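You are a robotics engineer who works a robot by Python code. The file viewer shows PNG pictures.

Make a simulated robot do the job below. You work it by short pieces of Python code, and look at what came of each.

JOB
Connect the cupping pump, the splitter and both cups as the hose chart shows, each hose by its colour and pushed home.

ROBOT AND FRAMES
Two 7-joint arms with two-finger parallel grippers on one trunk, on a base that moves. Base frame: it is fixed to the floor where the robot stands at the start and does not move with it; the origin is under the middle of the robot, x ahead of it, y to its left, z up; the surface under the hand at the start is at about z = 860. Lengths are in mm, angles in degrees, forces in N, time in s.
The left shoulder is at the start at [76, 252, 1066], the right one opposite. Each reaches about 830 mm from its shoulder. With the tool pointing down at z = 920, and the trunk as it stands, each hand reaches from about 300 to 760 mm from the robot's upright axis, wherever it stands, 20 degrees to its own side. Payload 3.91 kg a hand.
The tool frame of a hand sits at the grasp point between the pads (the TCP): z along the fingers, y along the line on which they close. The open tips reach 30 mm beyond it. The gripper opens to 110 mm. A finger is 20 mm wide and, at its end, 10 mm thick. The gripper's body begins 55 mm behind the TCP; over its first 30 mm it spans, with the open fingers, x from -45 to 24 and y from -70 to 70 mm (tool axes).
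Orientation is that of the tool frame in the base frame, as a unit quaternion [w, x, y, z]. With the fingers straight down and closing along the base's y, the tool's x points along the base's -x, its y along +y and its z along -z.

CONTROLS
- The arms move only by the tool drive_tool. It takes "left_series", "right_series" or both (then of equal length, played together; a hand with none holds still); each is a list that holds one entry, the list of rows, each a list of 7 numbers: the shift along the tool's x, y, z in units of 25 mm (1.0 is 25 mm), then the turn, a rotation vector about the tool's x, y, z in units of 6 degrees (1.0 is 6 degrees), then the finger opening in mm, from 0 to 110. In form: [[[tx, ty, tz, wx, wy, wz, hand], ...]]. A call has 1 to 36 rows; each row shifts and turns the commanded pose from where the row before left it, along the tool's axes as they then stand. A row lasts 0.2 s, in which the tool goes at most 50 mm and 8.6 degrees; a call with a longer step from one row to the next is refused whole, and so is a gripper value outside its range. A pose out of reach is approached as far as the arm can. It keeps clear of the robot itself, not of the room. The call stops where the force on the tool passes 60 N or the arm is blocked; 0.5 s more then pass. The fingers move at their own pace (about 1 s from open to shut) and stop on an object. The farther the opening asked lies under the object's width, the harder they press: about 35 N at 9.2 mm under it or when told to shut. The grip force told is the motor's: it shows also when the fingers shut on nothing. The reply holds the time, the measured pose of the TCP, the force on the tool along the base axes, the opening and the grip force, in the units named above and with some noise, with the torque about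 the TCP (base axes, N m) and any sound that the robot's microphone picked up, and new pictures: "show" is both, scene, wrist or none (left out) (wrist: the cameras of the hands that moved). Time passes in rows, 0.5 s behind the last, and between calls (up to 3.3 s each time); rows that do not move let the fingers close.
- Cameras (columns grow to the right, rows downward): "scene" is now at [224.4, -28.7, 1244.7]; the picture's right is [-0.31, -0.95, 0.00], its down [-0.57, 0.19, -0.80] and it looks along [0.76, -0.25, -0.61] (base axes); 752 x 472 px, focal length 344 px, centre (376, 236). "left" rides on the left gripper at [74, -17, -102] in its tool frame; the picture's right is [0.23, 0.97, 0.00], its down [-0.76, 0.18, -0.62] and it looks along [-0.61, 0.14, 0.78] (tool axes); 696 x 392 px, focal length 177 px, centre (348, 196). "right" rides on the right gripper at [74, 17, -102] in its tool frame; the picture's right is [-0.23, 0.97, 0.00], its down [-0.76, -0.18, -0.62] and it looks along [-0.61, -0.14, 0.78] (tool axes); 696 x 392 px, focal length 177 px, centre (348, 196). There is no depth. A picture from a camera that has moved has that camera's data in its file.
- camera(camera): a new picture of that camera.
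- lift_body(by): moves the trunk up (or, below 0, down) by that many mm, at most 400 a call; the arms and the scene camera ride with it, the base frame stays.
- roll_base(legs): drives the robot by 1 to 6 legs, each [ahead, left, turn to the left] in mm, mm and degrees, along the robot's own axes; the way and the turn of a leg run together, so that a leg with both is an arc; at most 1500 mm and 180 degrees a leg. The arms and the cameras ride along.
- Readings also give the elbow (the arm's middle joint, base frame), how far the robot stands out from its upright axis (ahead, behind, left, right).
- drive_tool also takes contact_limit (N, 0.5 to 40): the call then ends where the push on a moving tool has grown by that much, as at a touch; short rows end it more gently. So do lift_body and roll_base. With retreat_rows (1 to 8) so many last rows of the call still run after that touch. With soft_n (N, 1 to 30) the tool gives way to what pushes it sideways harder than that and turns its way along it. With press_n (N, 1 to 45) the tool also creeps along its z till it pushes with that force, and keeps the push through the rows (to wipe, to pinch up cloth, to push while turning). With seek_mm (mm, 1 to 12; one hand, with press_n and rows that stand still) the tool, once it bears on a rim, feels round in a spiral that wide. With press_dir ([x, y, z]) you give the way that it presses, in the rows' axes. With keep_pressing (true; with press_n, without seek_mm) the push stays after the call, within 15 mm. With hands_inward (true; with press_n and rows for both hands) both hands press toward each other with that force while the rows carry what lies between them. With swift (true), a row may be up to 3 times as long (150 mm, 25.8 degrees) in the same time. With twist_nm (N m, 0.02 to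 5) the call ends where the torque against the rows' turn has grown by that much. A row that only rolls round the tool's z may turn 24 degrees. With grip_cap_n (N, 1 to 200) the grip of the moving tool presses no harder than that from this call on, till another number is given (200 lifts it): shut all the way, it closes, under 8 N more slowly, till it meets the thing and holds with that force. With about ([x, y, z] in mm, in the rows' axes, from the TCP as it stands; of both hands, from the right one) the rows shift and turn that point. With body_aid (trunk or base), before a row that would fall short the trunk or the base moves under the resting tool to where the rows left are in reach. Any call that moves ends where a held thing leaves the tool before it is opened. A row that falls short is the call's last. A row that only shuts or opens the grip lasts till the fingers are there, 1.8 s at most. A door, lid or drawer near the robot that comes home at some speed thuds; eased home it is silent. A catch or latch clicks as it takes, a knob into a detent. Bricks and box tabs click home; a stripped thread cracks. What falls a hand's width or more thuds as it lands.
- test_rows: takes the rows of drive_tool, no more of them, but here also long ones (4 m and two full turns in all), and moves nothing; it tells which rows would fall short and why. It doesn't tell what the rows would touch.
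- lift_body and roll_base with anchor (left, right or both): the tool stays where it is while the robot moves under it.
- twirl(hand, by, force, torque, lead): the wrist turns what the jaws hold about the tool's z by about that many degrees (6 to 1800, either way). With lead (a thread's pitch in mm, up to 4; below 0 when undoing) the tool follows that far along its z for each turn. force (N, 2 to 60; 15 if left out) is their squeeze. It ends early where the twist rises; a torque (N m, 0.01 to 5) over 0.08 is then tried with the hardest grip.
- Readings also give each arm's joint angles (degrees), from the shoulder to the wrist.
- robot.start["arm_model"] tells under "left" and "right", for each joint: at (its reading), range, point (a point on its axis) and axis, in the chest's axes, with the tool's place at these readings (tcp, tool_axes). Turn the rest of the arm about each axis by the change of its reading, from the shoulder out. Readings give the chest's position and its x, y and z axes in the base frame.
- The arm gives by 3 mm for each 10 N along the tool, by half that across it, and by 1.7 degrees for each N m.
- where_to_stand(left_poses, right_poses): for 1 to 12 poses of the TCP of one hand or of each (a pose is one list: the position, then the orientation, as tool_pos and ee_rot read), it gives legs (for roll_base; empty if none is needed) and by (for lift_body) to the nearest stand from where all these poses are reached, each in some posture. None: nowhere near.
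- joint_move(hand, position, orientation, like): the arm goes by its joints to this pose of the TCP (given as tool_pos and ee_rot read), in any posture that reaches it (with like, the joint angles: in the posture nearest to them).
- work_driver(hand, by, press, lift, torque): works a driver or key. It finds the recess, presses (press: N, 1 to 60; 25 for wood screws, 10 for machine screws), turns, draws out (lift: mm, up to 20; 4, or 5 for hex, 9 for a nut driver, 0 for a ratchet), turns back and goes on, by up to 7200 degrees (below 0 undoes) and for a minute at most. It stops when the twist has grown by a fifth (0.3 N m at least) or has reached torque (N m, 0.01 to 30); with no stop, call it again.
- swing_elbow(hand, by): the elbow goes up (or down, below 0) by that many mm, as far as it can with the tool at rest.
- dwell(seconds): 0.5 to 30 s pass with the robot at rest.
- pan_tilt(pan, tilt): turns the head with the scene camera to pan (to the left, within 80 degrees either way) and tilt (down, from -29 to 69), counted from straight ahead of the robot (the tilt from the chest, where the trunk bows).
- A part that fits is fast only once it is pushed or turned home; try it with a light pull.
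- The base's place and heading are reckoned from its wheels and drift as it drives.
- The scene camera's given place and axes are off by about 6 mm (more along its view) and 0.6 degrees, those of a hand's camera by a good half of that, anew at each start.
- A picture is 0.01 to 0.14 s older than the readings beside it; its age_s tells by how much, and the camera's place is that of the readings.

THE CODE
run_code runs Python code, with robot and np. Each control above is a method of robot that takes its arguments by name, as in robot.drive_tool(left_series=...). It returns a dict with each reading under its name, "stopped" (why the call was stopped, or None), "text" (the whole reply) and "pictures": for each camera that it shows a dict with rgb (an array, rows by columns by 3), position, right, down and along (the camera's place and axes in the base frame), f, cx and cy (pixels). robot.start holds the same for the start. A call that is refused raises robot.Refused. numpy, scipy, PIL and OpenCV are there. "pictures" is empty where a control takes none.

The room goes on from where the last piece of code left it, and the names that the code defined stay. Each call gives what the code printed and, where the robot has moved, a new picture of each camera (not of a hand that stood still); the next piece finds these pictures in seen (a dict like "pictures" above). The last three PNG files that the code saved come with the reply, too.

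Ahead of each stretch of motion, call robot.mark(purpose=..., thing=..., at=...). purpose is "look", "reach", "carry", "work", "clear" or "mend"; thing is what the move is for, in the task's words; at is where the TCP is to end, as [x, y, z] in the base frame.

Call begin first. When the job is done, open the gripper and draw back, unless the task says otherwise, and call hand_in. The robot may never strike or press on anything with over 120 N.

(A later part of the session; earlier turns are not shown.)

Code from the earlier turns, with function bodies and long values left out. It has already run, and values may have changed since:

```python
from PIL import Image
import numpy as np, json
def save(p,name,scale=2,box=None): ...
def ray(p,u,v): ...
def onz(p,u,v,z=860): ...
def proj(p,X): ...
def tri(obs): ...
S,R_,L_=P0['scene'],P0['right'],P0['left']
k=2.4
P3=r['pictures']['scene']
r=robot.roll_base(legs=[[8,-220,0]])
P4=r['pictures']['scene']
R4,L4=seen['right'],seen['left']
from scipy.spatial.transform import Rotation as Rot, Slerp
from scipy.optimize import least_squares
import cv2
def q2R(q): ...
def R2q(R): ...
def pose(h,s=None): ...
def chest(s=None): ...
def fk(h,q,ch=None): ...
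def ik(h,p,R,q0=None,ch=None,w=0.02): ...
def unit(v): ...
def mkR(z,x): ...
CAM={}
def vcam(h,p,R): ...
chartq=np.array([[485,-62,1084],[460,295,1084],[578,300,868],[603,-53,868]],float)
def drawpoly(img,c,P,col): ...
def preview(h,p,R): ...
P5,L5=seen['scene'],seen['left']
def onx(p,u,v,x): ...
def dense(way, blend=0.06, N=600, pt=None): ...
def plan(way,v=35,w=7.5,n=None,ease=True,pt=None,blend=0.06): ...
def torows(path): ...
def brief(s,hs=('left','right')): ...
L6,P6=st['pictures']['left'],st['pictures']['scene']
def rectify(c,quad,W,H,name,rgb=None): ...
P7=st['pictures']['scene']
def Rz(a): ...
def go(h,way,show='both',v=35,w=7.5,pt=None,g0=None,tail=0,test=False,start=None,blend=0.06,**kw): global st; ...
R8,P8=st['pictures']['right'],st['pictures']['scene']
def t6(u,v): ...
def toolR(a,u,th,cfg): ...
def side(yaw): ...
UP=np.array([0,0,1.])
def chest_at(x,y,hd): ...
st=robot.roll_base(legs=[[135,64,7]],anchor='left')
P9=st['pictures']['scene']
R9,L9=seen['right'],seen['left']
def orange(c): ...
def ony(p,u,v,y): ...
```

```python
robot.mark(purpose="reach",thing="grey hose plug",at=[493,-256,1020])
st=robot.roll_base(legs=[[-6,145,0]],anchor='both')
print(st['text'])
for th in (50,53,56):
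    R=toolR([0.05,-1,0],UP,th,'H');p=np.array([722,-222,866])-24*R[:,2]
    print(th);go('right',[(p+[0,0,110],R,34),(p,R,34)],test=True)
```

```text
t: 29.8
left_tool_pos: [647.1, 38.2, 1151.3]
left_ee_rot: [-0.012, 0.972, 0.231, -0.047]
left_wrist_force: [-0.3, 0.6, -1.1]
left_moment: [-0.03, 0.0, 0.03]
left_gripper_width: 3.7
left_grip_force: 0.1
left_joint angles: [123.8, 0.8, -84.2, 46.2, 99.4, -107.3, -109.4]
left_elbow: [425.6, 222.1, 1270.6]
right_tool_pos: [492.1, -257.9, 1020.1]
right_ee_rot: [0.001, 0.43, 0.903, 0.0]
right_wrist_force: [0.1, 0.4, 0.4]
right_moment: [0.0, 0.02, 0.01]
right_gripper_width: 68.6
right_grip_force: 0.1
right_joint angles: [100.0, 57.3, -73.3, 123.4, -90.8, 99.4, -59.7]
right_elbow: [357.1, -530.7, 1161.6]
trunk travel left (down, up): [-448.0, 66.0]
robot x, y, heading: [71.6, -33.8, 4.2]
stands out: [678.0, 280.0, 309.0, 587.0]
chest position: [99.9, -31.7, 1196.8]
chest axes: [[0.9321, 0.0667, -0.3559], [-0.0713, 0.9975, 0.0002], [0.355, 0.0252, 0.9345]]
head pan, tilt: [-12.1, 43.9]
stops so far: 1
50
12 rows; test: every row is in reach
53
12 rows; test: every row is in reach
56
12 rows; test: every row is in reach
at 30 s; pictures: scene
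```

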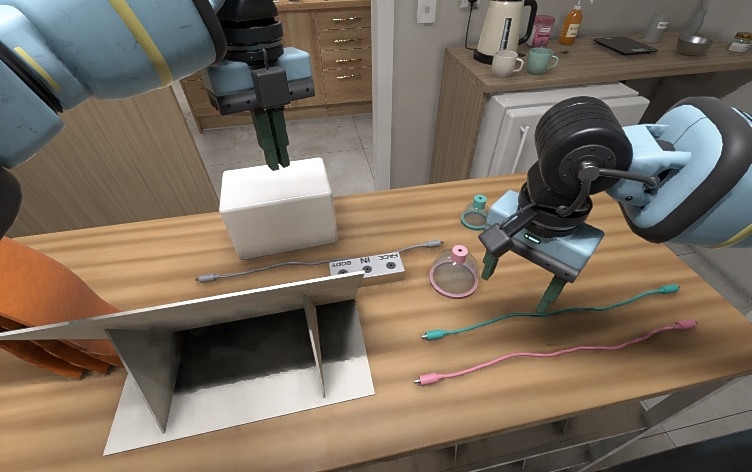

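```python
def snap(c,n=1):
    ps=[robot.camera(camera=c)['pictures'][c] for i in range(n)]
    p=dict(ps[0]);p['rgb']=np.mean([np.asarray(x['rgb'],float) for x in ps],0).round().astype(np.uint8)
    for a in ('position','right','down','along'): p[a]=np.mean([np.array(x[a],float) for x in ps],0)
    return p
P10,R10,L10=snap('scene',2),snap('right',2),snap('left',2)
def boxpts(lo,hi,step=8):
    ax=[np.linspace(l,h,max(2,int((h-l)/step)+1)) for l,h in zip(lo,hi)]
    G=np.array(np.meshgrid(*ax)).reshape(3,-1).T
    return G[((G==lo)|(G==hi)).any(1)]
def handpts(h,g):
    c=CAM[h];M=np.c_[c['right'],c['down'],c['along']]
    d=dict(finger=np.vstack([boxpts([-10,g/2,0],[10,g/2+10,30],5),boxpts([-11,g/2,-55],[11,g/2+16,5],5)]))
    d['finger']=np.vstack([d['finger'],d['finger']*[1,-1,1]])
    d['body']=boxpts([-45,-68,-112],[24,68,-55])
    d['cam']=c['position']+boxpts([-22,-22,-25],[22,22,2])@M.T
    return d
OB={}
def obox(c,half,yaw=0,R=None):
    R=Rz(yaw) if R is None else R;c=np.array(c,float);half=np.array(half,float)
    def f(P):
        q=np.abs((P-c)@R)-half;return np.linalg.norm(np.maximum(q,0),axis=1)+np.minimum(q.max(1),0)
    return f
def ocup(x,y,r,zt,rn=12):
    def f(P):
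        rr=np.hypot(P[:,0]-x,P[:,1]-y)
        q=np.c_[rr-rn,P[:,2]-zt];d1=np.linalg.norm(np.maximum(q,0),axis=1)+np.minimum(q.max(1),0)
        zc=zt-22-r;d2=np.hypot(rr,np.maximum(P[:,2]-zc,0))-r
        return np.minimum(d1,d2)
    return f
OB['table']=lambda P:P[:,2]-860
OB['pump']=obox([808,75,928],[58,101,68],4.5)
OB['split']=obox([655,-80,874],[23,67,14],2.5)
e1=unit(chartq[1]-chartq[0]);e2=unit(chartq[3]-chartq[0]);e2=unit(e2-e1*(e1@e2))
OB['chart']=obox(chartq.mean(0)+[0,0,2],[181,128,4],R=np.c_[e1,e2,np.cross(e1,e2)])
OB['large']=ocup(623,-237,42,941);OB['small']=ocup(776,-333,29,926)
def clear(h,way,pt=None,start=None,q=None,thr=45,blend=0.06):
    p,R=start or pose(h);q=np.array(st[h+'_joint angles'] if q is None else q);out={}
    o='left' if h=='right' else 'right';po,Ro=pose(o)
    ob=dict(OB);ob['otherbody']=obox(po+Ro@[15,0,-150],[75,70,95],R=Ro);ob['otherfing']=obox(po+Ro@[0,0,-12],[11,st[o+'_gripper_width']/2+16,43],R=Ro)
    for i,(pp,RR,g) in enumerate(plan([(p,R,way[0][2])]+list(way),v=15,w=6,ease=False,pt=pt,blend=blend)):
        q,e,ea=ik(h,pp,RR,q);J=fk(h,q)[2]
        parts={n:(pp+P@RR.T,0) for n,P in handpts(h,g).items()}
        parts['flange']=(pp+np.array([[0,0,-125],[0,0,-150]])@RR.T,45)
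        parts['wrist']=(J[5][None],62)
        parts['fore']=(np.array([J[5]+(J[4]-J[5])*t for t in (.3,.5,.7)]),66)
        parts['elbow']=(np.array([J[4],J[3],(J[3]+J[2])/2]),58)
        for n,(P,r) in parts.items():
            for m,f in ob.items():
                d=f(P).min()-r
                if d<out.get((n,m),(thr,))[0]: out[(n,m)]=(d,i)
    print('clear:',', '.join(f'{n}/{m} {d:.0f}@{i}' for (n,m),(d,i) in sorted(out.items(),key=lambda x:x[1])),'| n',i,'q',q,'e',round(e,1),'el',J[3])
    return q
def crop(c,centre,half=30,scale=12,marks=()):
    u,v=int(round(centre[0])),int(round(centre[1]))
    im=Image.fromarray(np.asarray(c['rgb']).astype(np.uint8)).crop((u-half,v-half,u+half,v+half)).resize((2*half*scale,)*2,Image.BICUBIC)
    a=np.ascontiguousarray(np.array(im))
    step=10 if half<=45 else 20
    for x in range((u-half)//step*step+step,u+half,step):
        X=(x-u+half)*scale;cv2.line(a,(X,0),(X,10),(255,255,0),1);cv2.putText(a,str(x),(X-14,24),0,.45,(255,255,0),1)
    for y in range((v-half)//step*step+step,v+half,step):
        Y=(y-v+half)*scale;cv2.line(a,(0,Y),(10,Y),(255,255,0),1);cv2.putText(a,str(y),(12,Y+4),0,.45,(255,255,0),1)
    for m in marks:
        m=np.atleast_2d(np.array(m,float));pts=np.array([(proj(c,x)-[u-half,v-half])*scale for x in m]).round().astype(np.int32)
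        if len(m)==1: cv2.drawMarker(a,tuple(int(i) for i in pts[0]),(255,0,0),cv2.MARKER_CROSS,11,1)
        else: cv2.polylines(a,[pts],False,(0,0,255),1,cv2.LINE_AA)
    return a
def mont(ims,name,cols=3):
    H=max(i.shape[0] for i in ims);W=max(i.shape[1] for i in ims);rows=-(-len(ims)//cols)
    A=np.zeros((rows*H,min(cols,len(ims))*W,3),np.uint8)
    for j,i in enumerate(ims): A[j//cols*H:j//cols*H+i.shape[0],j%cols*W:j%cols*W+i.shape[1]]=i
    Image.fromarray(A).save(name)
R=toolR([0.05,-1,0],UP,52,'H');p=np.array([722,-220,866])-24*R[:,2]
clear('right',[(np.array([600,-235,1030]),Slerp([0,1],Rot.from_matrix([pose('right')[1],R]))(0.5).as_matrix(),50),(p+[0,0,135],R,34),(p,R,34)])
X=[722,-222,866]
mont([crop(c,proj(c,X),25,12,[X]) for c in (P10,R10,L10)],'a.png')
```

```text
clear: finger/table -5@24, wrist/otherbody 16@14, wrist/pump 20@24, cam/pump 26@23, body/split 27@24, finger/large 27@24, body/large 32@24, cam/table 33@24, finger/split 36@24, cam/split 36@24, fore/otherbody 36@15 | n 24 q [  98.1    2.2  -96.7   33.9 -122.4   97.7  -54.3] e 0.0 el [ 459.1 -241.7 1112.5]
at 30 s; pictures: a.png
```

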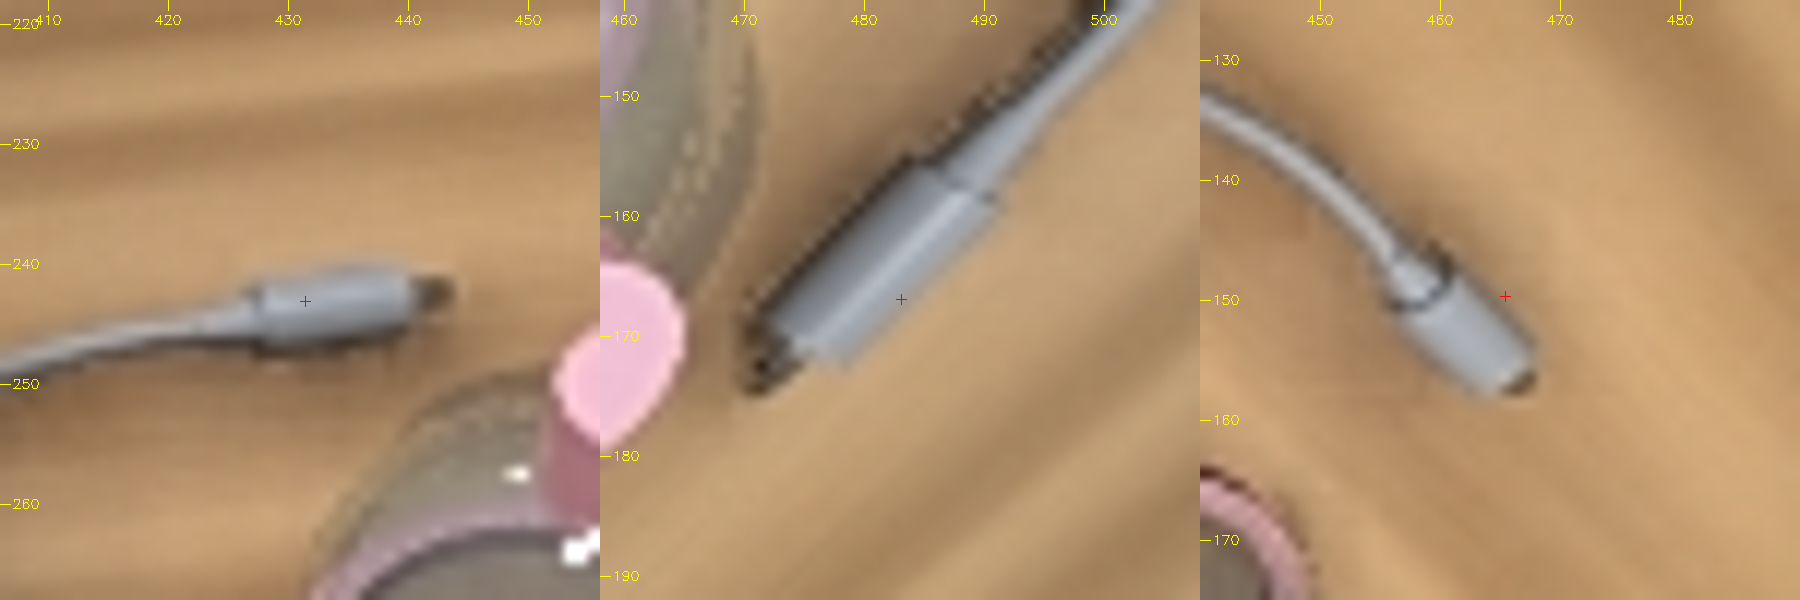

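```python
def grasp_pose(front,a,th,cfg,zt=860,gap=1.0,back=None):
    # front: centre of the sleeve's front face; the finger's lowest corner ends gap above the table
    a=unit(a);R=toolR(a,UP,th,cfg)
    back=20*np.sin(np.radians(th))+2.5 if back is None else back
    c=np.array(front,float)-a*back;c[2]=zt+gap
    return c-R@[(-10 if cfg=='T' else 10),0,30],R
def mid(Ra,Rb,t=.5): return Slerp([0,1],Rot.from_matrix([Ra,Rb]))(t).as_matrix()
pg,Rg=grasp_pose([719,-238,866],[0.05,-1,0],52,'H')
print(pg)
way=[(np.array([630,-215,1010]),mid(pose('right')[1],Rg,.6),44),(pg+[-8,0,95],Rg,34),(pg+[0,0,45],Rg,34)]
clear('right',way)
go('right',way,test=True)
```

```text
[ 717.6 -209.2  890.8]
clear: wrist/otherbody 22@12, finger/large 29@13, cam/pump 30@19 | n 19 q [ 102.7    7.5  -95.2   44.9 -120.9  104.1  -52. ] e 0.0 el [ 466.8 -272.  1139.9]
11 rows; test: every row is in reach
at 30 s; pictures: scene
```

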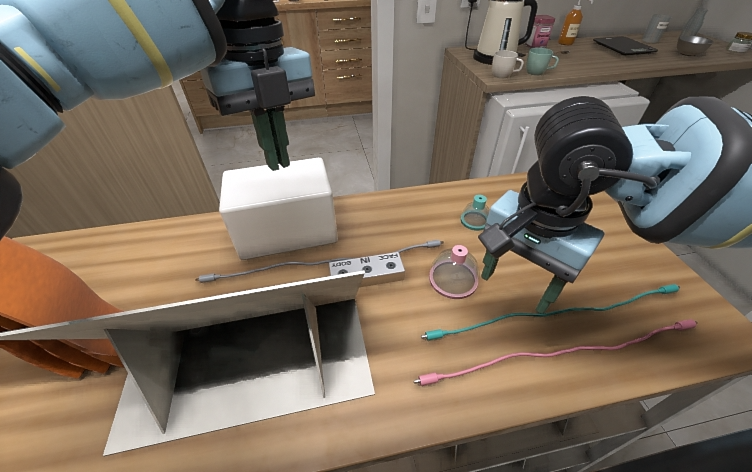

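```python
robot.mark(purpose="reach",thing="grey hose plug",at=list(pg))
go('right',way,g0=68,v=30)
R11,P11,L11=snap('right',2),snap('scene',2),snap('left',2);s11=st
save(R11,'a.png',2.5)
```

```text
stopped: None t 32.5
right [ 718.4 -208.7  938.7] z [0.029, -0.615, -0.788] x [-0.04, 0.787, -0.615] F [0.1, 0.4, -0.3] M [-0.03, 0.01, -0.06] w 35.1 g 0.0 q [107.4, 6.8, -107.5, 45.0, -108.7, 99.8, -49.9] el [470.9, -269.5, 1161.1]
  >> right joints allow a turn about the tool's z of: [230.0, -120.0]
  >> stops so far: 1
  err [0.8 0.5 2.9] [ 0.   0.1 -0.1] rows 12
at 33 s; pictures: scene, right, a.png
```

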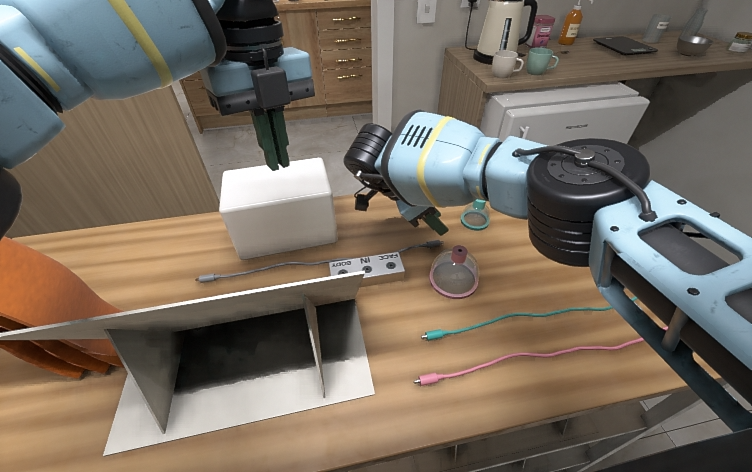

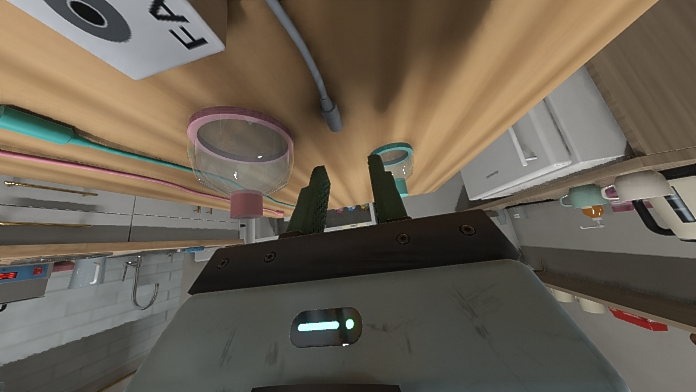

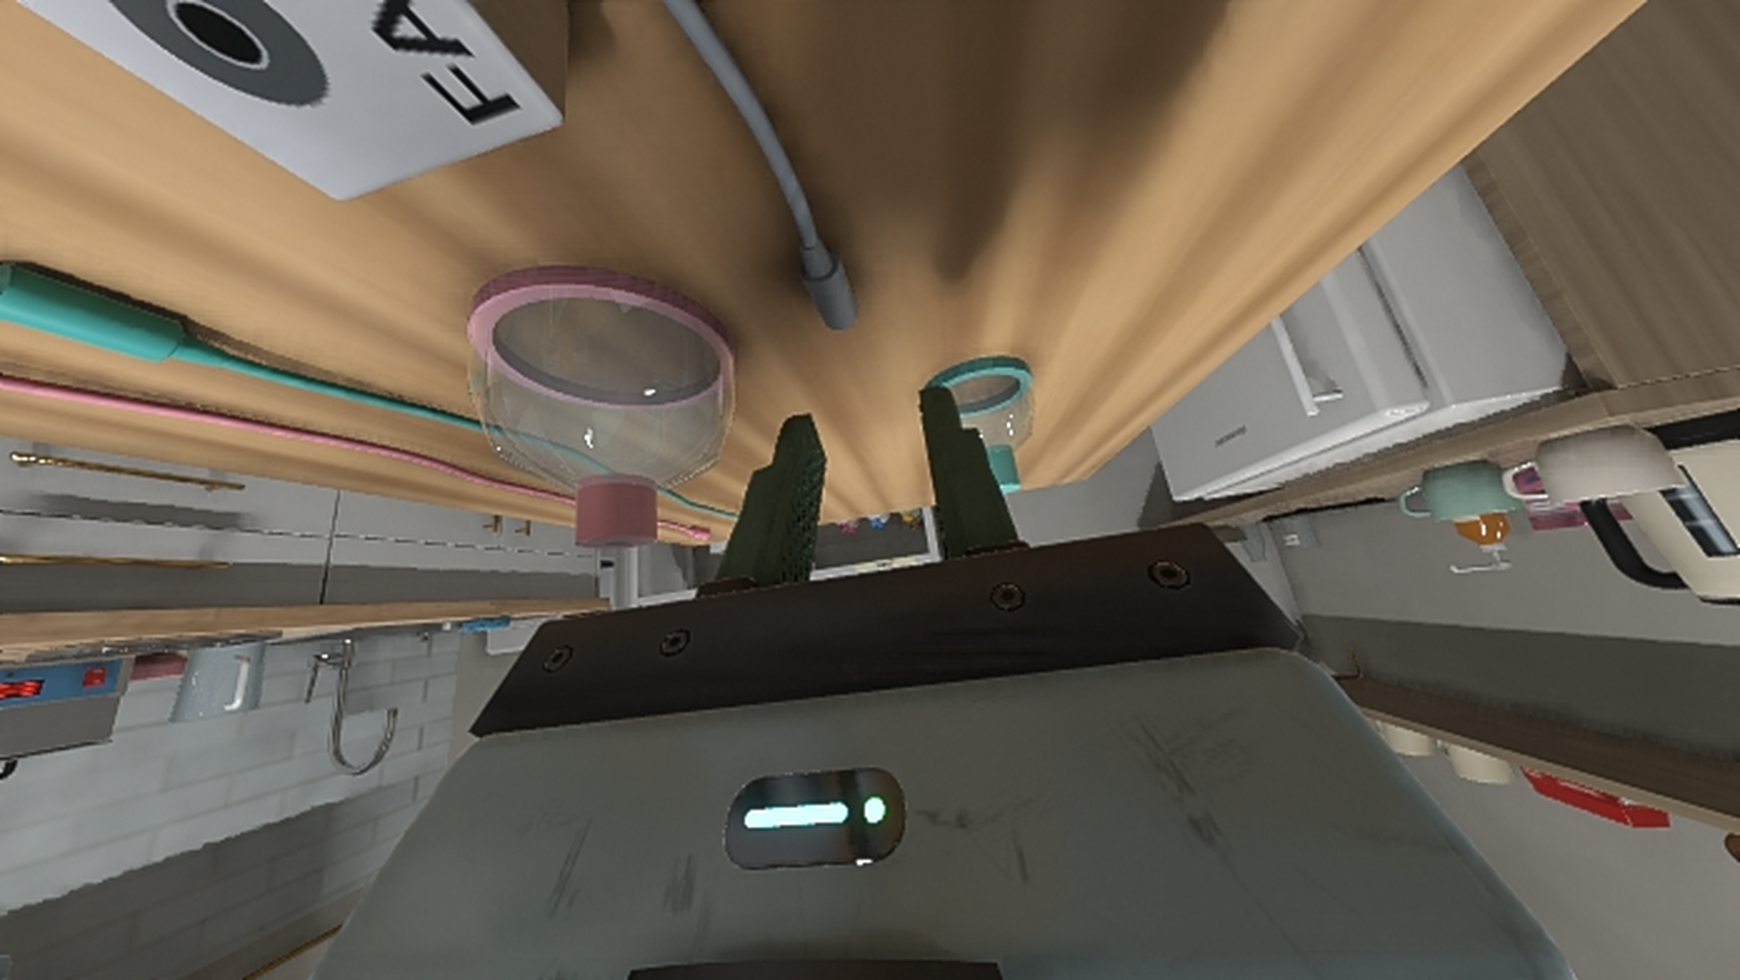

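```python
def mount(h,c,s):
    p,R=pose(h,s);return R.T@(np.array(c['position'])-p),np.round(R.T@np.array(c['along']),4).tolist(),np.round(R.T@np.array(c['right']),4).tolist()
print(mount('right',R11,s11),mount('left',L11,s11),mount('right',R4,r),mount('left',L4,r),sep='\n')
VIEWS=dict(S=(S,'scene','A'),R_=(R_,'right','A'),L_=(L_,'left','A'),P3=(P3,'scene','A'),P4=(P4,'scene','B'),R4=(R4,'right','B'),P5=(P5,'scene','B'),L5=(L5,'left','B'),L6=(L6,'left','B'),P7=(P7,'scene','B'),P8=(P8,'scene','B'),R8=(R8,'right','B'),P9=(P9,'scene','C'),R9=(R9,'right','C'),L9=(L9,'left','C'),P10=(P10,'scene','D'),R10=(R10,'right','D'),L10=(L10,'left','D'),R11=(R11,'right','D'))
LM=dict(face=[651.4,-123.3,888],inn=[649.7,-79.6,888],body=[647.5,-35.1,888],large=[623.3,-237.5,941],small=[775.6,-333.6,926])
def topview(c,X,half=20,sc=6):
    X=np.array(X,float);n=2*half*sc
    g=(np.arange(n)+.5)/sc-half
    A,B=np.meshgrid(g,g);W=np.stack([X[0]-B,X[1]-A,0*A+X[2]],-1)-np.array(c['position'])
    z=W@np.array(c['along']);u=c['cx']+c['f']*(W@np.array(c['right']))/z-.5;v=c['cy']+c['f']*(W@np.array(c['down']))/z-.5
    return cv2.remap(np.asarray(c['rgb']).astype(np.uint8),u.astype(np.float32),v.astype(np.float32),cv2.INTER_CUBIC)
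def findhole(c,X,kind,half=24,sc=4,rad=11):
    im=topview(c,X,half,sc);g=im.astype(np.float32).mean(2)
    r0,r1=(8.2,11.5) if kind=='ring' else (3.2,8.5)
    n=int(r1*sc);yy,xx=np.mgrid[-n:n+1,-n:n+1]/sc;rr=np.hypot(xx,yy)
    m=(rr<=r1);T=np.clip((rr-r0)/1.5+.5,0,1);T=((T-T[m].mean())*m).astype(np.float32)
    num=cv2.filter2D(g,-1,T);mk=m.astype(np.float32)/m.sum()
    var=cv2.filter2D(g*g,-1,mk)-cv2.filter2D(g,-1,mk)**2
    s=num/np.sqrt((var+9)*m.sum()*(T**2).sum())
    Y,Xg=np.mgrid[:g.shape[0],:g.shape[1]];s0=s.copy();s[np.hypot(Xg-half*sc,Y-half*sc)>rad*sc]=-1
    j,i=np.unravel_index(s.argmax(),s.shape)
    di=.5*(s0[j,i-1]-s0[j,i+1])/(s0[j,i-1]-2*s0[j,i]+s0[j,i+1]-1e-9);dj=.5*(s0[j-1,i]-s0[j+1,i])/(s0[j-1,i]-2*s0[j,i]+s0[j+1,i]-1e-9)
    W=np.array([X[0]-((j+np.clip(dj,-1,1)+.5)/sc-half),X[1]-((i+np.clip(di,-1,1)+.5)/sc-half),X[2]])
    im=np.ascontiguousarray(im);cv2.drawMarker(im,(int(i),int(j)),(255,0,0),cv2.MARKER_CROSS,9,1)
    return proj(c,W),W,float(s[j,i]),im
OBS={};ims=[]
for vn,(c,cn,sn) in VIEWS.items():
    for ln,X in LM.items():
        u,v=proj(c,X)
        if not(0<u<2*c['cx'] and 0<v<2*c['cy']):continue
        uv,W,sc_,im=findhole(c,X,'ring' if ln in('face','inn','body') else 'hole')
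        if sc_>0.6:
            OBS[vn,ln]=uv;cv2.putText(im,f'{vn} {ln} {sc_:.2f}',(3,14),0,.5,(255,255,0),1);ims.append(im)
mont(ims,'a.png',10)
```

```text
(array([ 73.8,  15.7, -98.6]), [-0.6079, -0.1431, 0.781], [-0.227, 0.9739, 0.0019])
(array([  75.5,  -18.4, -102.7]), [-0.6084, 0.1433, 0.7806], [0.2297, 0.9733, 0.0003])
(array([  75.2,   17.6, -101.2]), [-0.607, -0.1414, 0.782], [-0.2259, 0.9741, 0.0008])
(array([  74.1,  -15.8, -101.8]), [-0.606, 0.1414, 0.7828], [0.2272, 0.9739, 0.0001])
at 33 s; pictures: a.png
```

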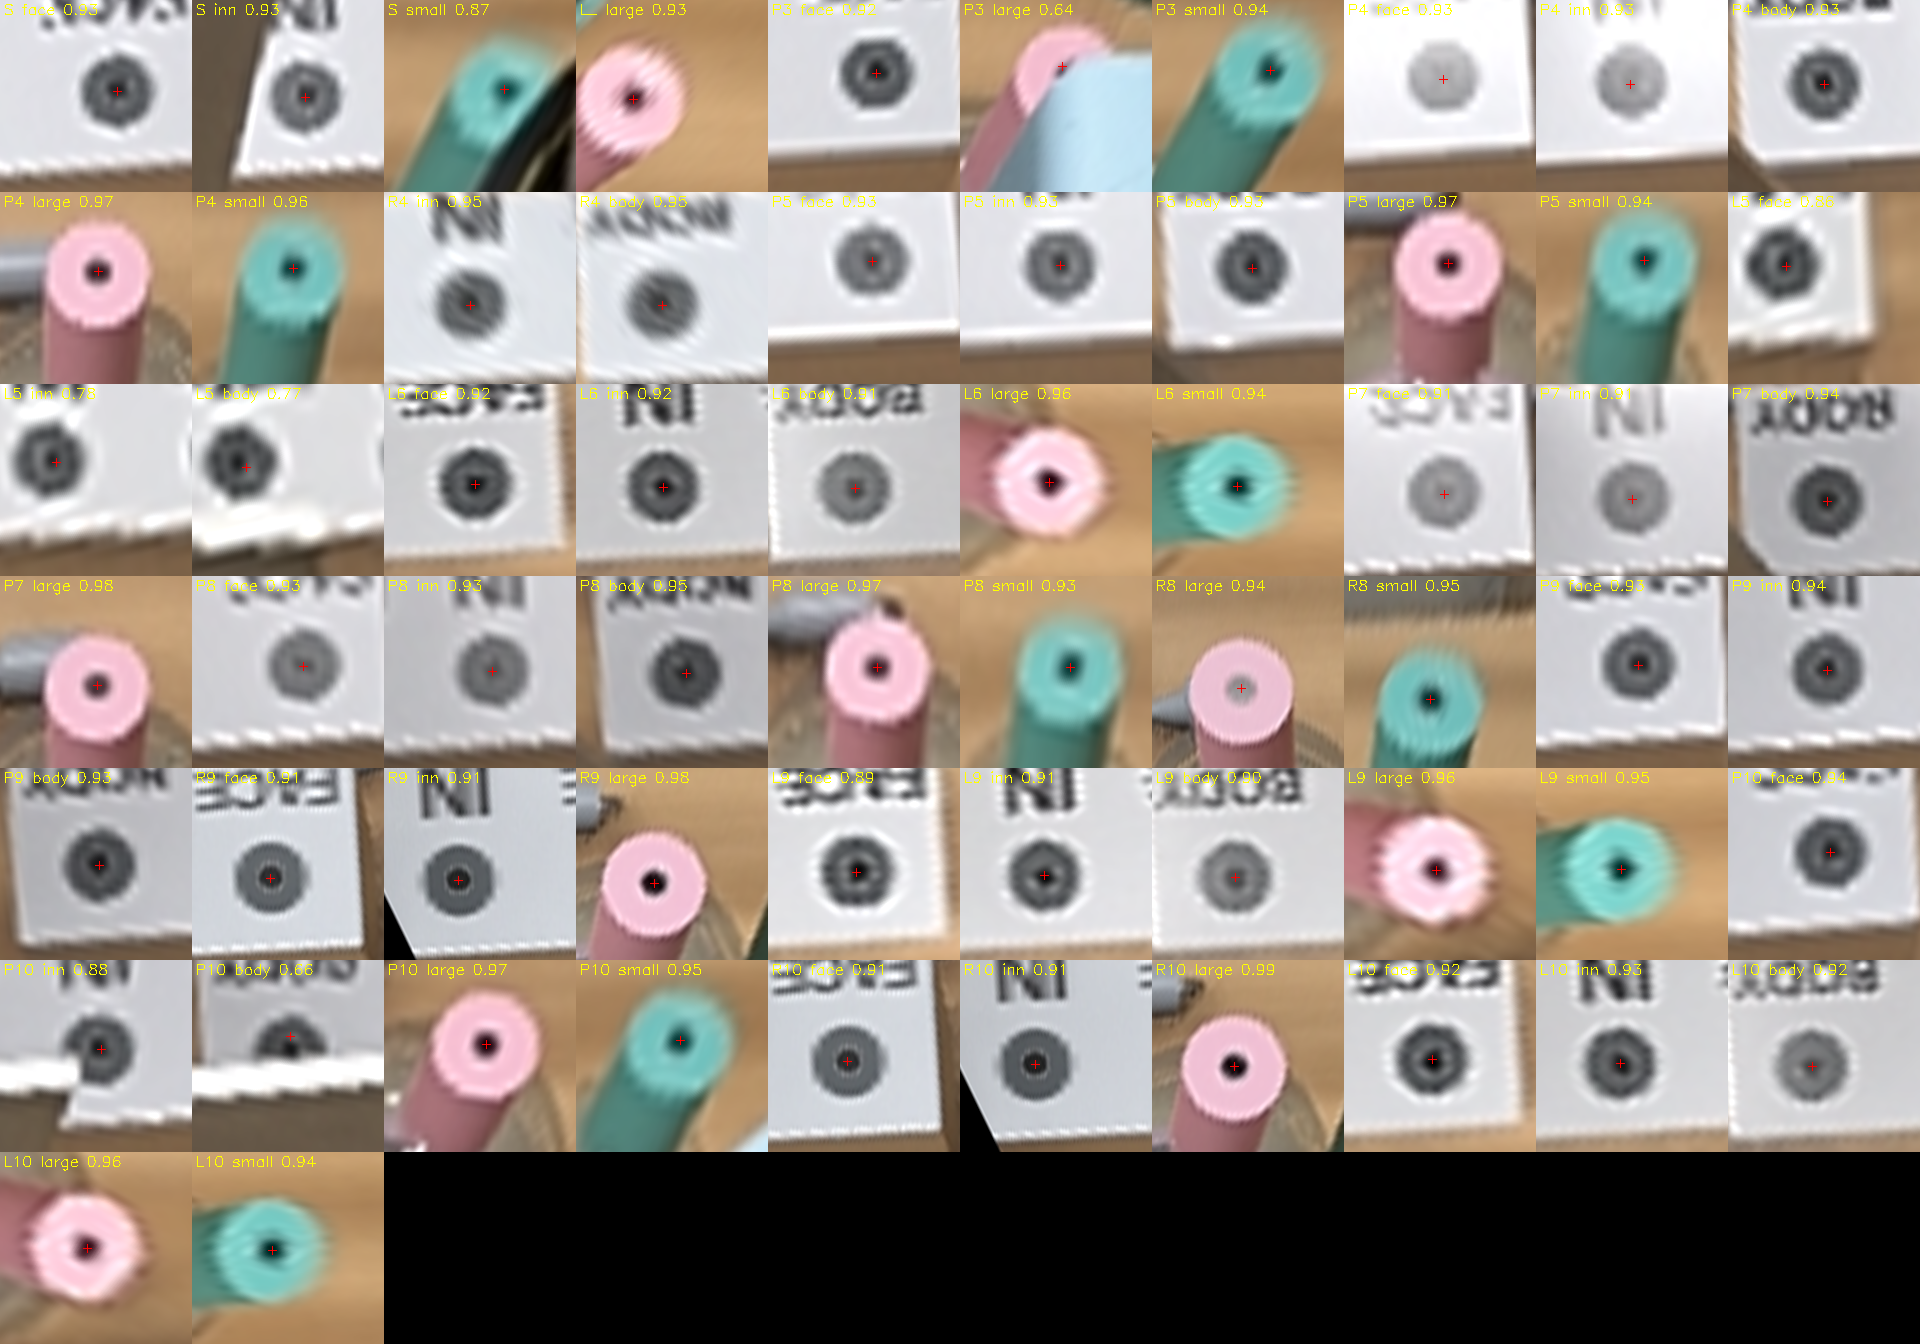

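```python
for i in range(5):
    x=robot.camera(camera='right');c=x['pictures']['right']
    if i==0: print(x.keys(),x['text'])
    print(x.get('t'),x.get('right_tool_pos'),c['position'],np.round(c['along'],4).tolist(),findhole(c,[650,-119,888],'hole')[:3])
print(s11['pictures']['right']['position'],s11['right_tool_pos'],s11['right_ee_rot'],s11['chest position'])
print(fk('right',s11['right_joint angles'])[0])
p,R=pose('right');print(np.array(c['position'])-R@[74,17,-102])
```

```text
dict_keys(['stopped', 'text', 'taken', 'pictures']) taken
None None [728.3 -89.2 971. ] [-0.0966, -0.9656, -0.2414] (array([106.4,  31.3]), array([ 647.6, -125.4,  888. ]), 0.26924270580948306)
None None [728.3 -89.2 971. ] [-0.0966, -0.9656, -0.2414] (array([106.4,  31.3]), array([ 647.6, -125.4,  888. ]), 0.2684646801816405)
None None [728.3 -89.2 971. ] [-0.0966, -0.9656, -0.2414] (array([106.4,  31.3]), array([ 647.6, -125.4,  888. ]), 0.26892287151411476)
None None [728.3 -89.2 971. ] [-0.0966, -0.9656, -0.2414] (array([106.4,  31.3]), array([ 647.6, -125.4,  888. ]), 0.2693091097648206)
None None [728.3 -89.2 971. ] [-0.0966, -0.9656, -0.2414] (array([106.4,  31.3]), array([ 647.6, -125.4,  888. ]), 0.26871707669846)
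[728.3 -89.2 971. ] [718.4, -208.7, 938.7] [0.235, 0.652, 0.685, -0.225] [100.1, -31.3, 1197.0]
[ 717.5 -210.5  937. ]
[ 717.2 -211.   936.1]
at 33 s; pictures: none, as the robot has not moved
```

```python
for h,sg in (('right',1),('left',-1)):
    al=unit([-0.6068,-0.1421*sg,0.782]);ri=unit([-0.228*sg,0.9737,0]);ri=unit(ri-al*(ri@al))
    CAM[h]=dict(position=np.array([74,17.3*sg,-102.]),along=al,right=ri,down=np.cross(al,ri))
def campose(h,c):
    m=CAM[h];R=Rot.from_matrix(np.c_[c['right'],c['down'],c['along']]@np.c_[m['right'],m['down'],m['along']].T).as_matrix()
    return np.array(c['position'],float)-R@m['position'],R
def pose(h,s=None):
    return campose(h,robot.camera(camera=h)['pictures'][h])
print(pose('right')[0],np.degrees(Rot.from_matrix(pose('right')[1]@Rg.T).as_rotvec()))
mont([crop(R11,(90,25),30,10),crop(R11,(137,75),30,10),crop(R11,(222,45),30,10),crop(R11,(247,205),30,10),crop(R11,(331,115),30,10),crop(R11,(348,175),42,7)],'a.png')
mont([crop(R8,(635,40),37,8),crop(R10,(510,95),30,10),crop(P10,(398,265),20,15),crop(L10,(420,150),20,15),crop(R10,(398,58),30,10),crop(R8,(503,18),30,10)],'b.png')
```

```text
[ 716.7 -211.   936.3] [-0.1  0.2 -0.1]
at 33 s; pictures: a.png, b.png
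```

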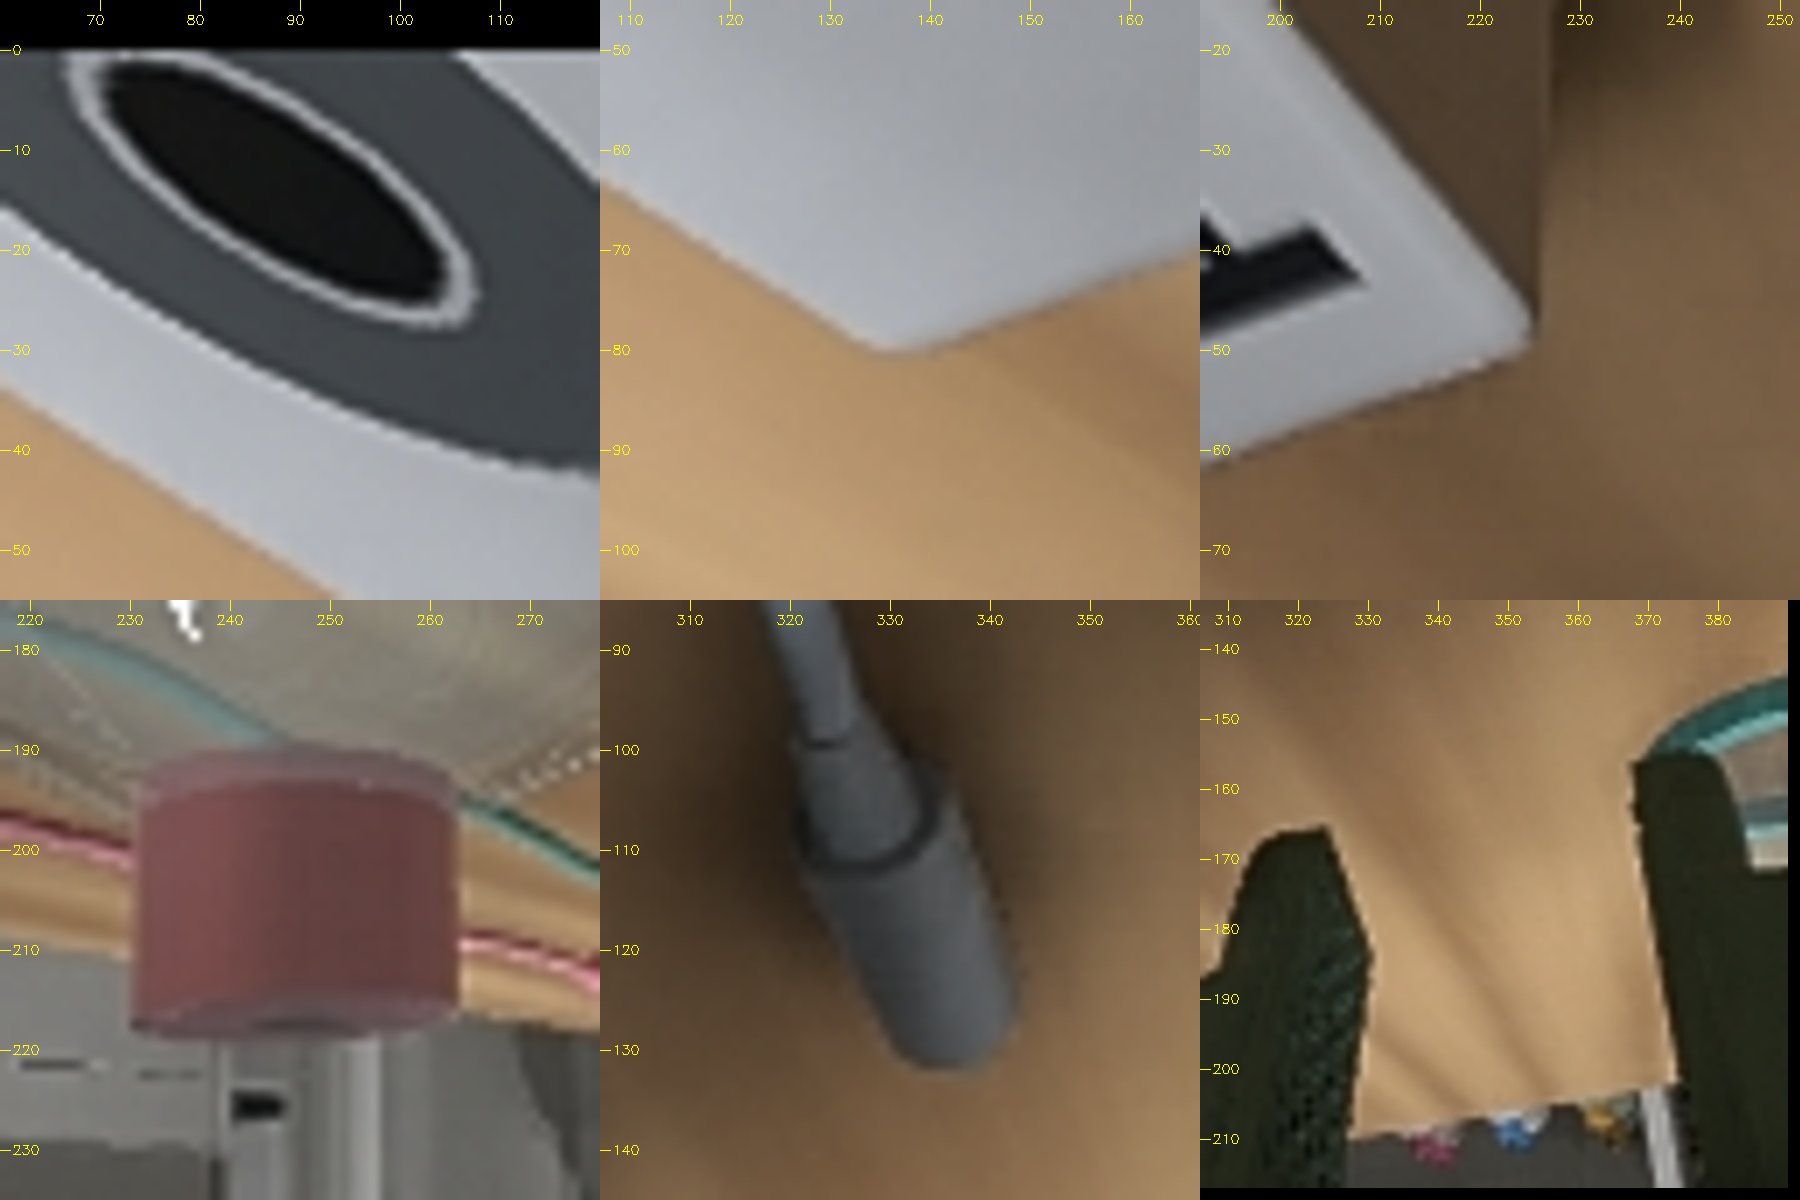

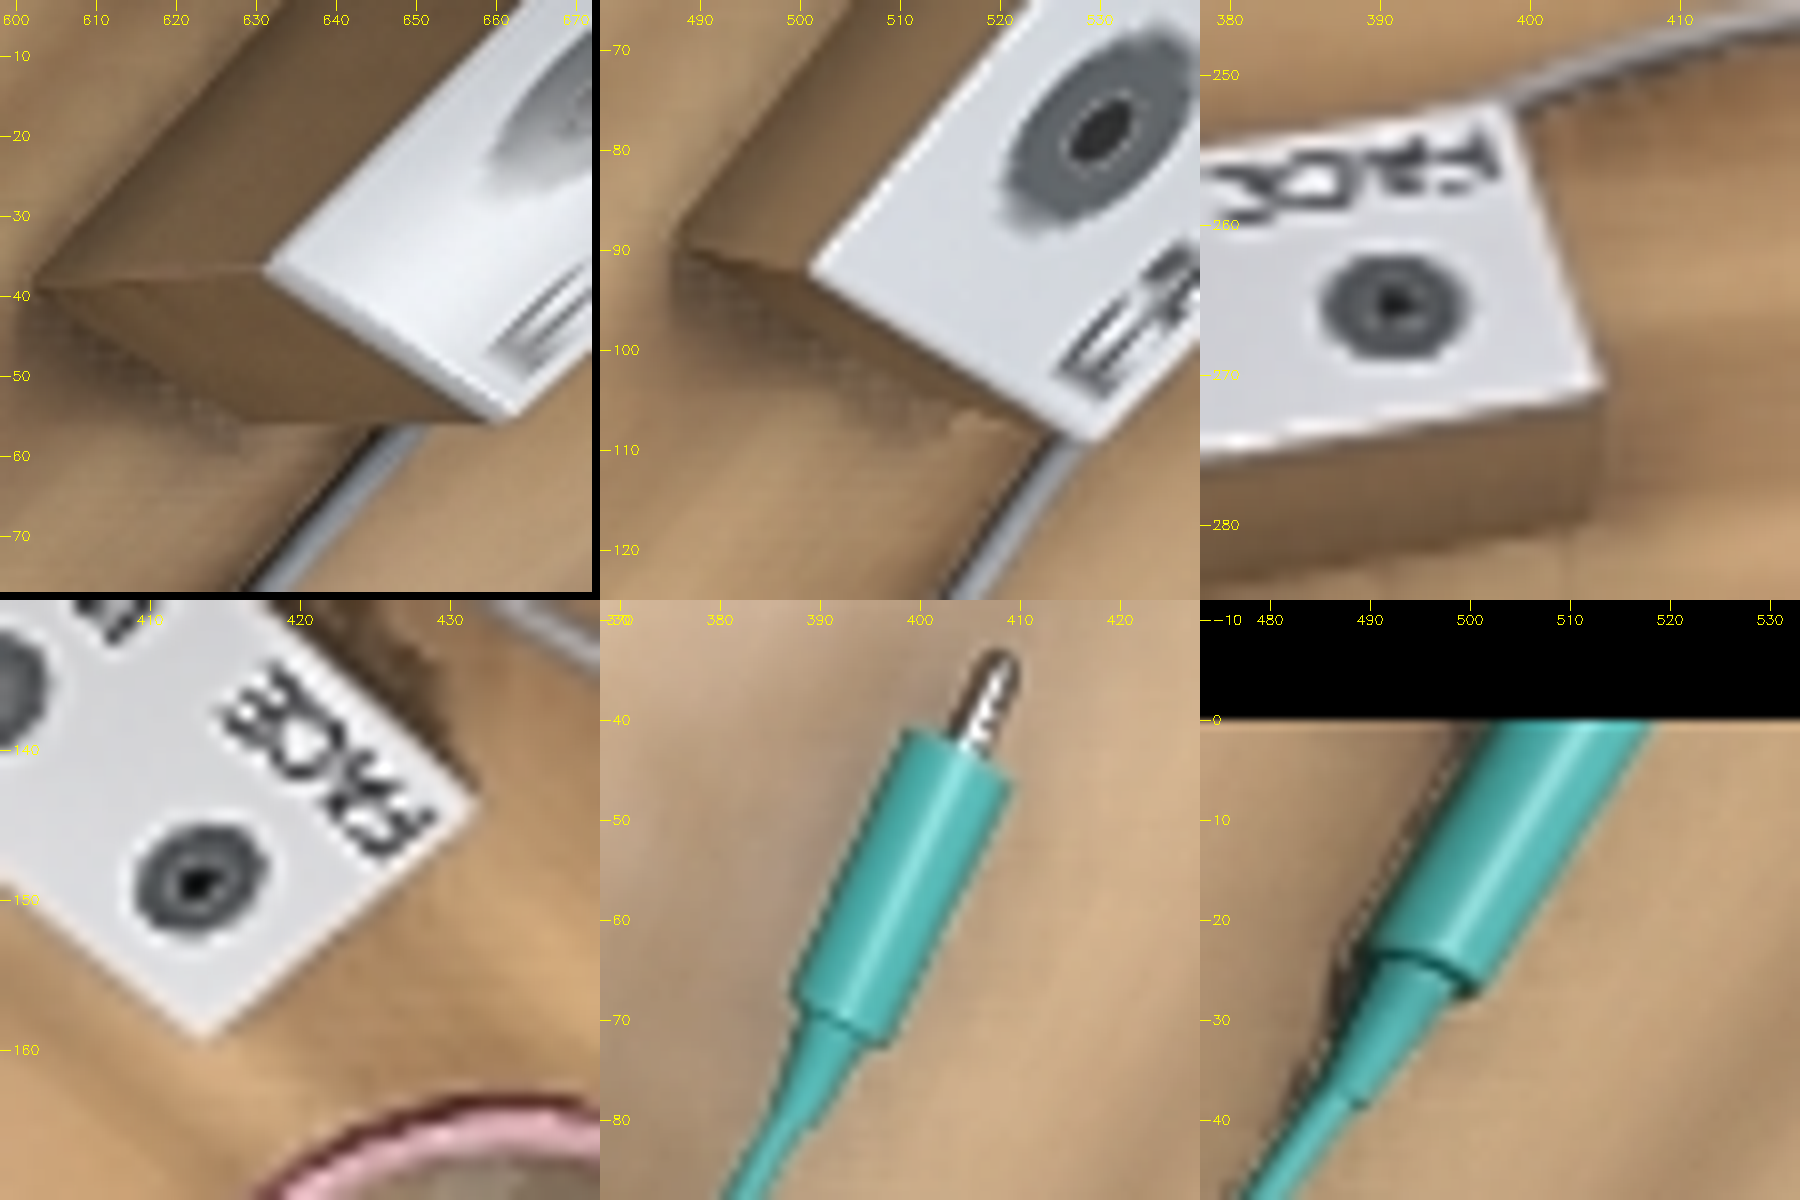

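```python
for key in [('P3','large'),('S','small'),('P10','body'),('P10','inn')]: OBS.pop(key,None)
for ln in ('face','inn','body'): OBS['L5',ln]=findhole(L5,np.array(LM[ln])+[4,10,0],'ring')[0]
man={'R11':dict(face=(88.2,13.8),NR=(136,81),FR=(225.8,49.3),large=(246.7,216.6),GRr=(327.5,106.5),GRf=(336,126.3)),
'R8':dict(NR=(630.7,36.5),FR=(661.5,55.8),NRb=(602,39.3),TLr=(495.5,25.3)),
'R10':dict(NR=(500.6,92.2),FR=(529,109.5),NRb=(487.5,89.8),TLf=(403.8,43.6),TLr=(391.9,70.2),TLt=(408.5,33),GRr=(487.7,157.3),GRf=(475.3,169.7),GRt=(470.7,174.7)),
'P10':dict(NR=(405.2,271),FR=(398.3,251.6),NRb=(404.5,279.8),GRr=(427.5,243.9),GRf=(440,242.4),GRt=(443.8,242.3)),
'L10':dict(NR=(413.5,159.8),FR=(432.3,143.7),GRr=(458.4,148.6),GRf=(464.9,155.3)),
'S':dict(plate=(840/k,925/k),PLt=(949/k,873/k)),'R_':dict(plate=(1031/k,326/k),PLt=(929/k,365/k),TLt=(899/k,463/k)),'L_':dict(plate=(467/k,261/k),PLt=(364/k,251/k),TLt=(366/k,345/k)),
'P3':dict(plate=(1071/k,987/k),PLt=(1196/k,971/k),TLt=(1217/k,851/k)),'P4':dict(plate=(609/k,980/k),PLt=(730/k,966/k),TLt=(808/k,847/k)),
'P8':dict(plate=t6(217,1268)[1:],PLt=t6(456,1179)[1:],TLt=t6(558,927)[1:],NR=t6(528,555)[1:],NRb=t6(545,601)[1:])}
for vn,d in man.items():
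    for ln,uv in d.items(): OBS[vn,ln]=np.array(uv)
CAL={c:np.zeros(6) for c in ('scene','left','right')}
def fix(c,cn,cal=None):
    x=(cal or CAL)[cn];M=Rot.from_matrix(np.c_[c['right'],c['down'],c['along']]).as_matrix()
    d=dict(c);d['position']=np.array(c['position'])+M@x[:3];M2=M@Rot.from_rotvec(np.radians(x[3:])).as_matrix()
    d['right'],d['down'],d['along']=M2.T;return d
FING=[((324,165.5),-17.5),((368,156),17.5)]
def bundle(cur='D'):
    global CAL,LMF,STD
    lns=sorted({l for _,l in OBS});sts=sorted({v[2] for v in VIEWS.values()}-{cur});cns=list(CAL)
    X0=[tri([(VIEWS[v][0],*uv) for (v,l),uv in OBS.items() if l==ln])[0] for ln in lns]
    def un(x): return {c:x[6*i:6*i+6] for i,c in enumerate(cns)},{s:x[18+3*i:21+3*i] for i,s in enumerate(sts)},dict(zip(lns,x[18+3*len(sts):-3].reshape(-1,3))),x[-3:]
    def f(x,show=False):
        cal,so,L,fg=un(x);res=[];cams={v:fix(c,cn,cal) for v,(c,cn,_) in VIEWS.items()}
        Q={s:Rz(o[2]) for s,o in so.items()}
        for (v,l),uv in OBS.items():
            X=L[l];s=VIEWS[v][2]
            if s!=cur: X=Q[s]@(X-[50,-100,0])+[50+so[s][0],-100+so[s][1],0]
            c=cams[v];sig=np.hypot(.35,.3*c['f']/((X-c['position'])@c['along']))
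            e=proj(c,X)-uv;res+=list(e/sig)
            if show and np.hypot(*e)>2*sig: print('  res',v,l,e)
        for c in cns: res+=list(cal[c][:3]/(4 if c=='scene' else 2.2))+list(cal[c][3:]/(.45 if c=='scene' else .3))
        for s in sts: res+=list(so[s]/[5,5,.5])
        res+=[(L[a][2]-L['inn'][2])/.3 for a in('face','body')]+[(L[a][2]+.4-L['inn'][2])/.4 for a in('NR','FR')]
        res+=[(L[a][2]-L['GRr'][2])/.3 for a in('GRf','GRt','TLf','TLr','TLt','PLt')]+[(L['GRr'][2]-6.5-L['NRb'][2])/.5]+list((L['NR']-L['NRb'])[:2]/.3)
        c=fix(vcam('right',np.zeros(3),np.eye(3)),'right',cal)
        for uv,y in FING: res+=list((proj(c,[10+fg[0],y+np.sign(y)*fg[1],30+fg[2]])-uv)/.5)
        res+=list(fg/[1.5,1,1.5])
        return np.array(res)
    s=least_squares(f,np.r_[np.zeros(18+3*len(sts)),np.ravel(X0),0,0,0],loss='soft_l1')
    CAL,STD,LMF,fg=un(s.x);f(s.x,True)
    sd=un(np.sqrt(np.diag(np.linalg.inv(s.jac.T@s.jac))))
    print('rms',np.sqrt(np.mean(s.fun**2)).round(2),'finger',fg)
    for c in cns: print(c,np.round(CAL[c],2).tolist(),np.round(sd[0][c],2).tolist())
    print({a:np.round(b,2).tolist() for a,b in STD.items()})
    for l in lns: print(l,LMF[l],sd[2][l])
bundle()
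```

```text
res L5 face [ 0.1 -0.8]
  res L5 inn [ 0.3 -0.8]
  res L5 body [ 0.3 -0.7]
  res R11 face [-0.4 -2. ]
  res R11 large [0.4 2.1]
  res R11 GRr [1.2 0.2]
  res R10 NRb [-0.9 -0.8]
  res R10 GRr [-0.2 -0.8]
  res R10 GRf [-1. -0.]
  res P10 GRf [-0.8  0.1]
  res P10 GRt [-0.3 -0.8]
  res R_ plate [0.2 1. ]
  res L_ TLt [-1.1 -0.1]
  res P8 NRb [0.3 0.9]
rms 0.85 finger [-1.2  1.3  0.4]
scene [-1.14, 0.37, -6.87, -0.35, -0.4, 0.37] [0.87, 1.31, 0.6, 0.1, 0.08, 0.05]
left [-2.42, 2.63, -2.41, 0.74, -0.31, 0.38] [0.96, 1.99, 0.82, 0.3, 0.11, 0.09]
right [0.81, -1.02, -2.25, -0.22, -0.11, -0.07] [0.57, 0.87, 0.62, 0.11, 0.1, 0.09]
{'A': [-1.04, -1.96, -0.14], 'B': [-0.13, 0.11, -0.1], 'C': [-1.36, -0.47, 0.08]}
FR [ 682.1 -138.1  887. ] [0.5 0.5 0.9]
GRf [ 713.1 -230.8  867.1] [0.6 0.8 0.9]
GRr [ 712.  -204.9  866.9] [0.7 0.7 0.9]
GRt [ 715.  -240.6  867. ] [1.4 0.8 0.9]
NR [ 633.6 -141.2  886.7] [0.5 0.5 0.9]
NRb [ 633.9 -141.5  860.9] [0.7 0.5 1.1]
PLt [ 440.9 -116.1  866.9] [0.5 0.7 0.9]
TLf [ 510.  -152.6  866.9] [0.6 0.6 0.9]
TLr [ 511.8 -178.3  866.9] [0.6 0.6 0.9]
TLt [ 509.5 -143.2  866.6] [0.5 0.5 1. ]
body [645.5 -28.1 887.4] [0.5 0.5 0.9]
face [ 650.1 -118.1  887.6] [0.5 0.5 0.9]
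inn [647.8 -72.8 887.4] [0.5 0.5 0.9]
large [ 621.3 -232.9  940.2] [0.6 0.5 0.9]
plate [434.  -57.2 861.2] [0.6 0.7 1.2]
small [ 772.9 -329.2  925.2] [1.  0.7 1. ]
at 33 s; pictures: none, as the robot has not moved
```

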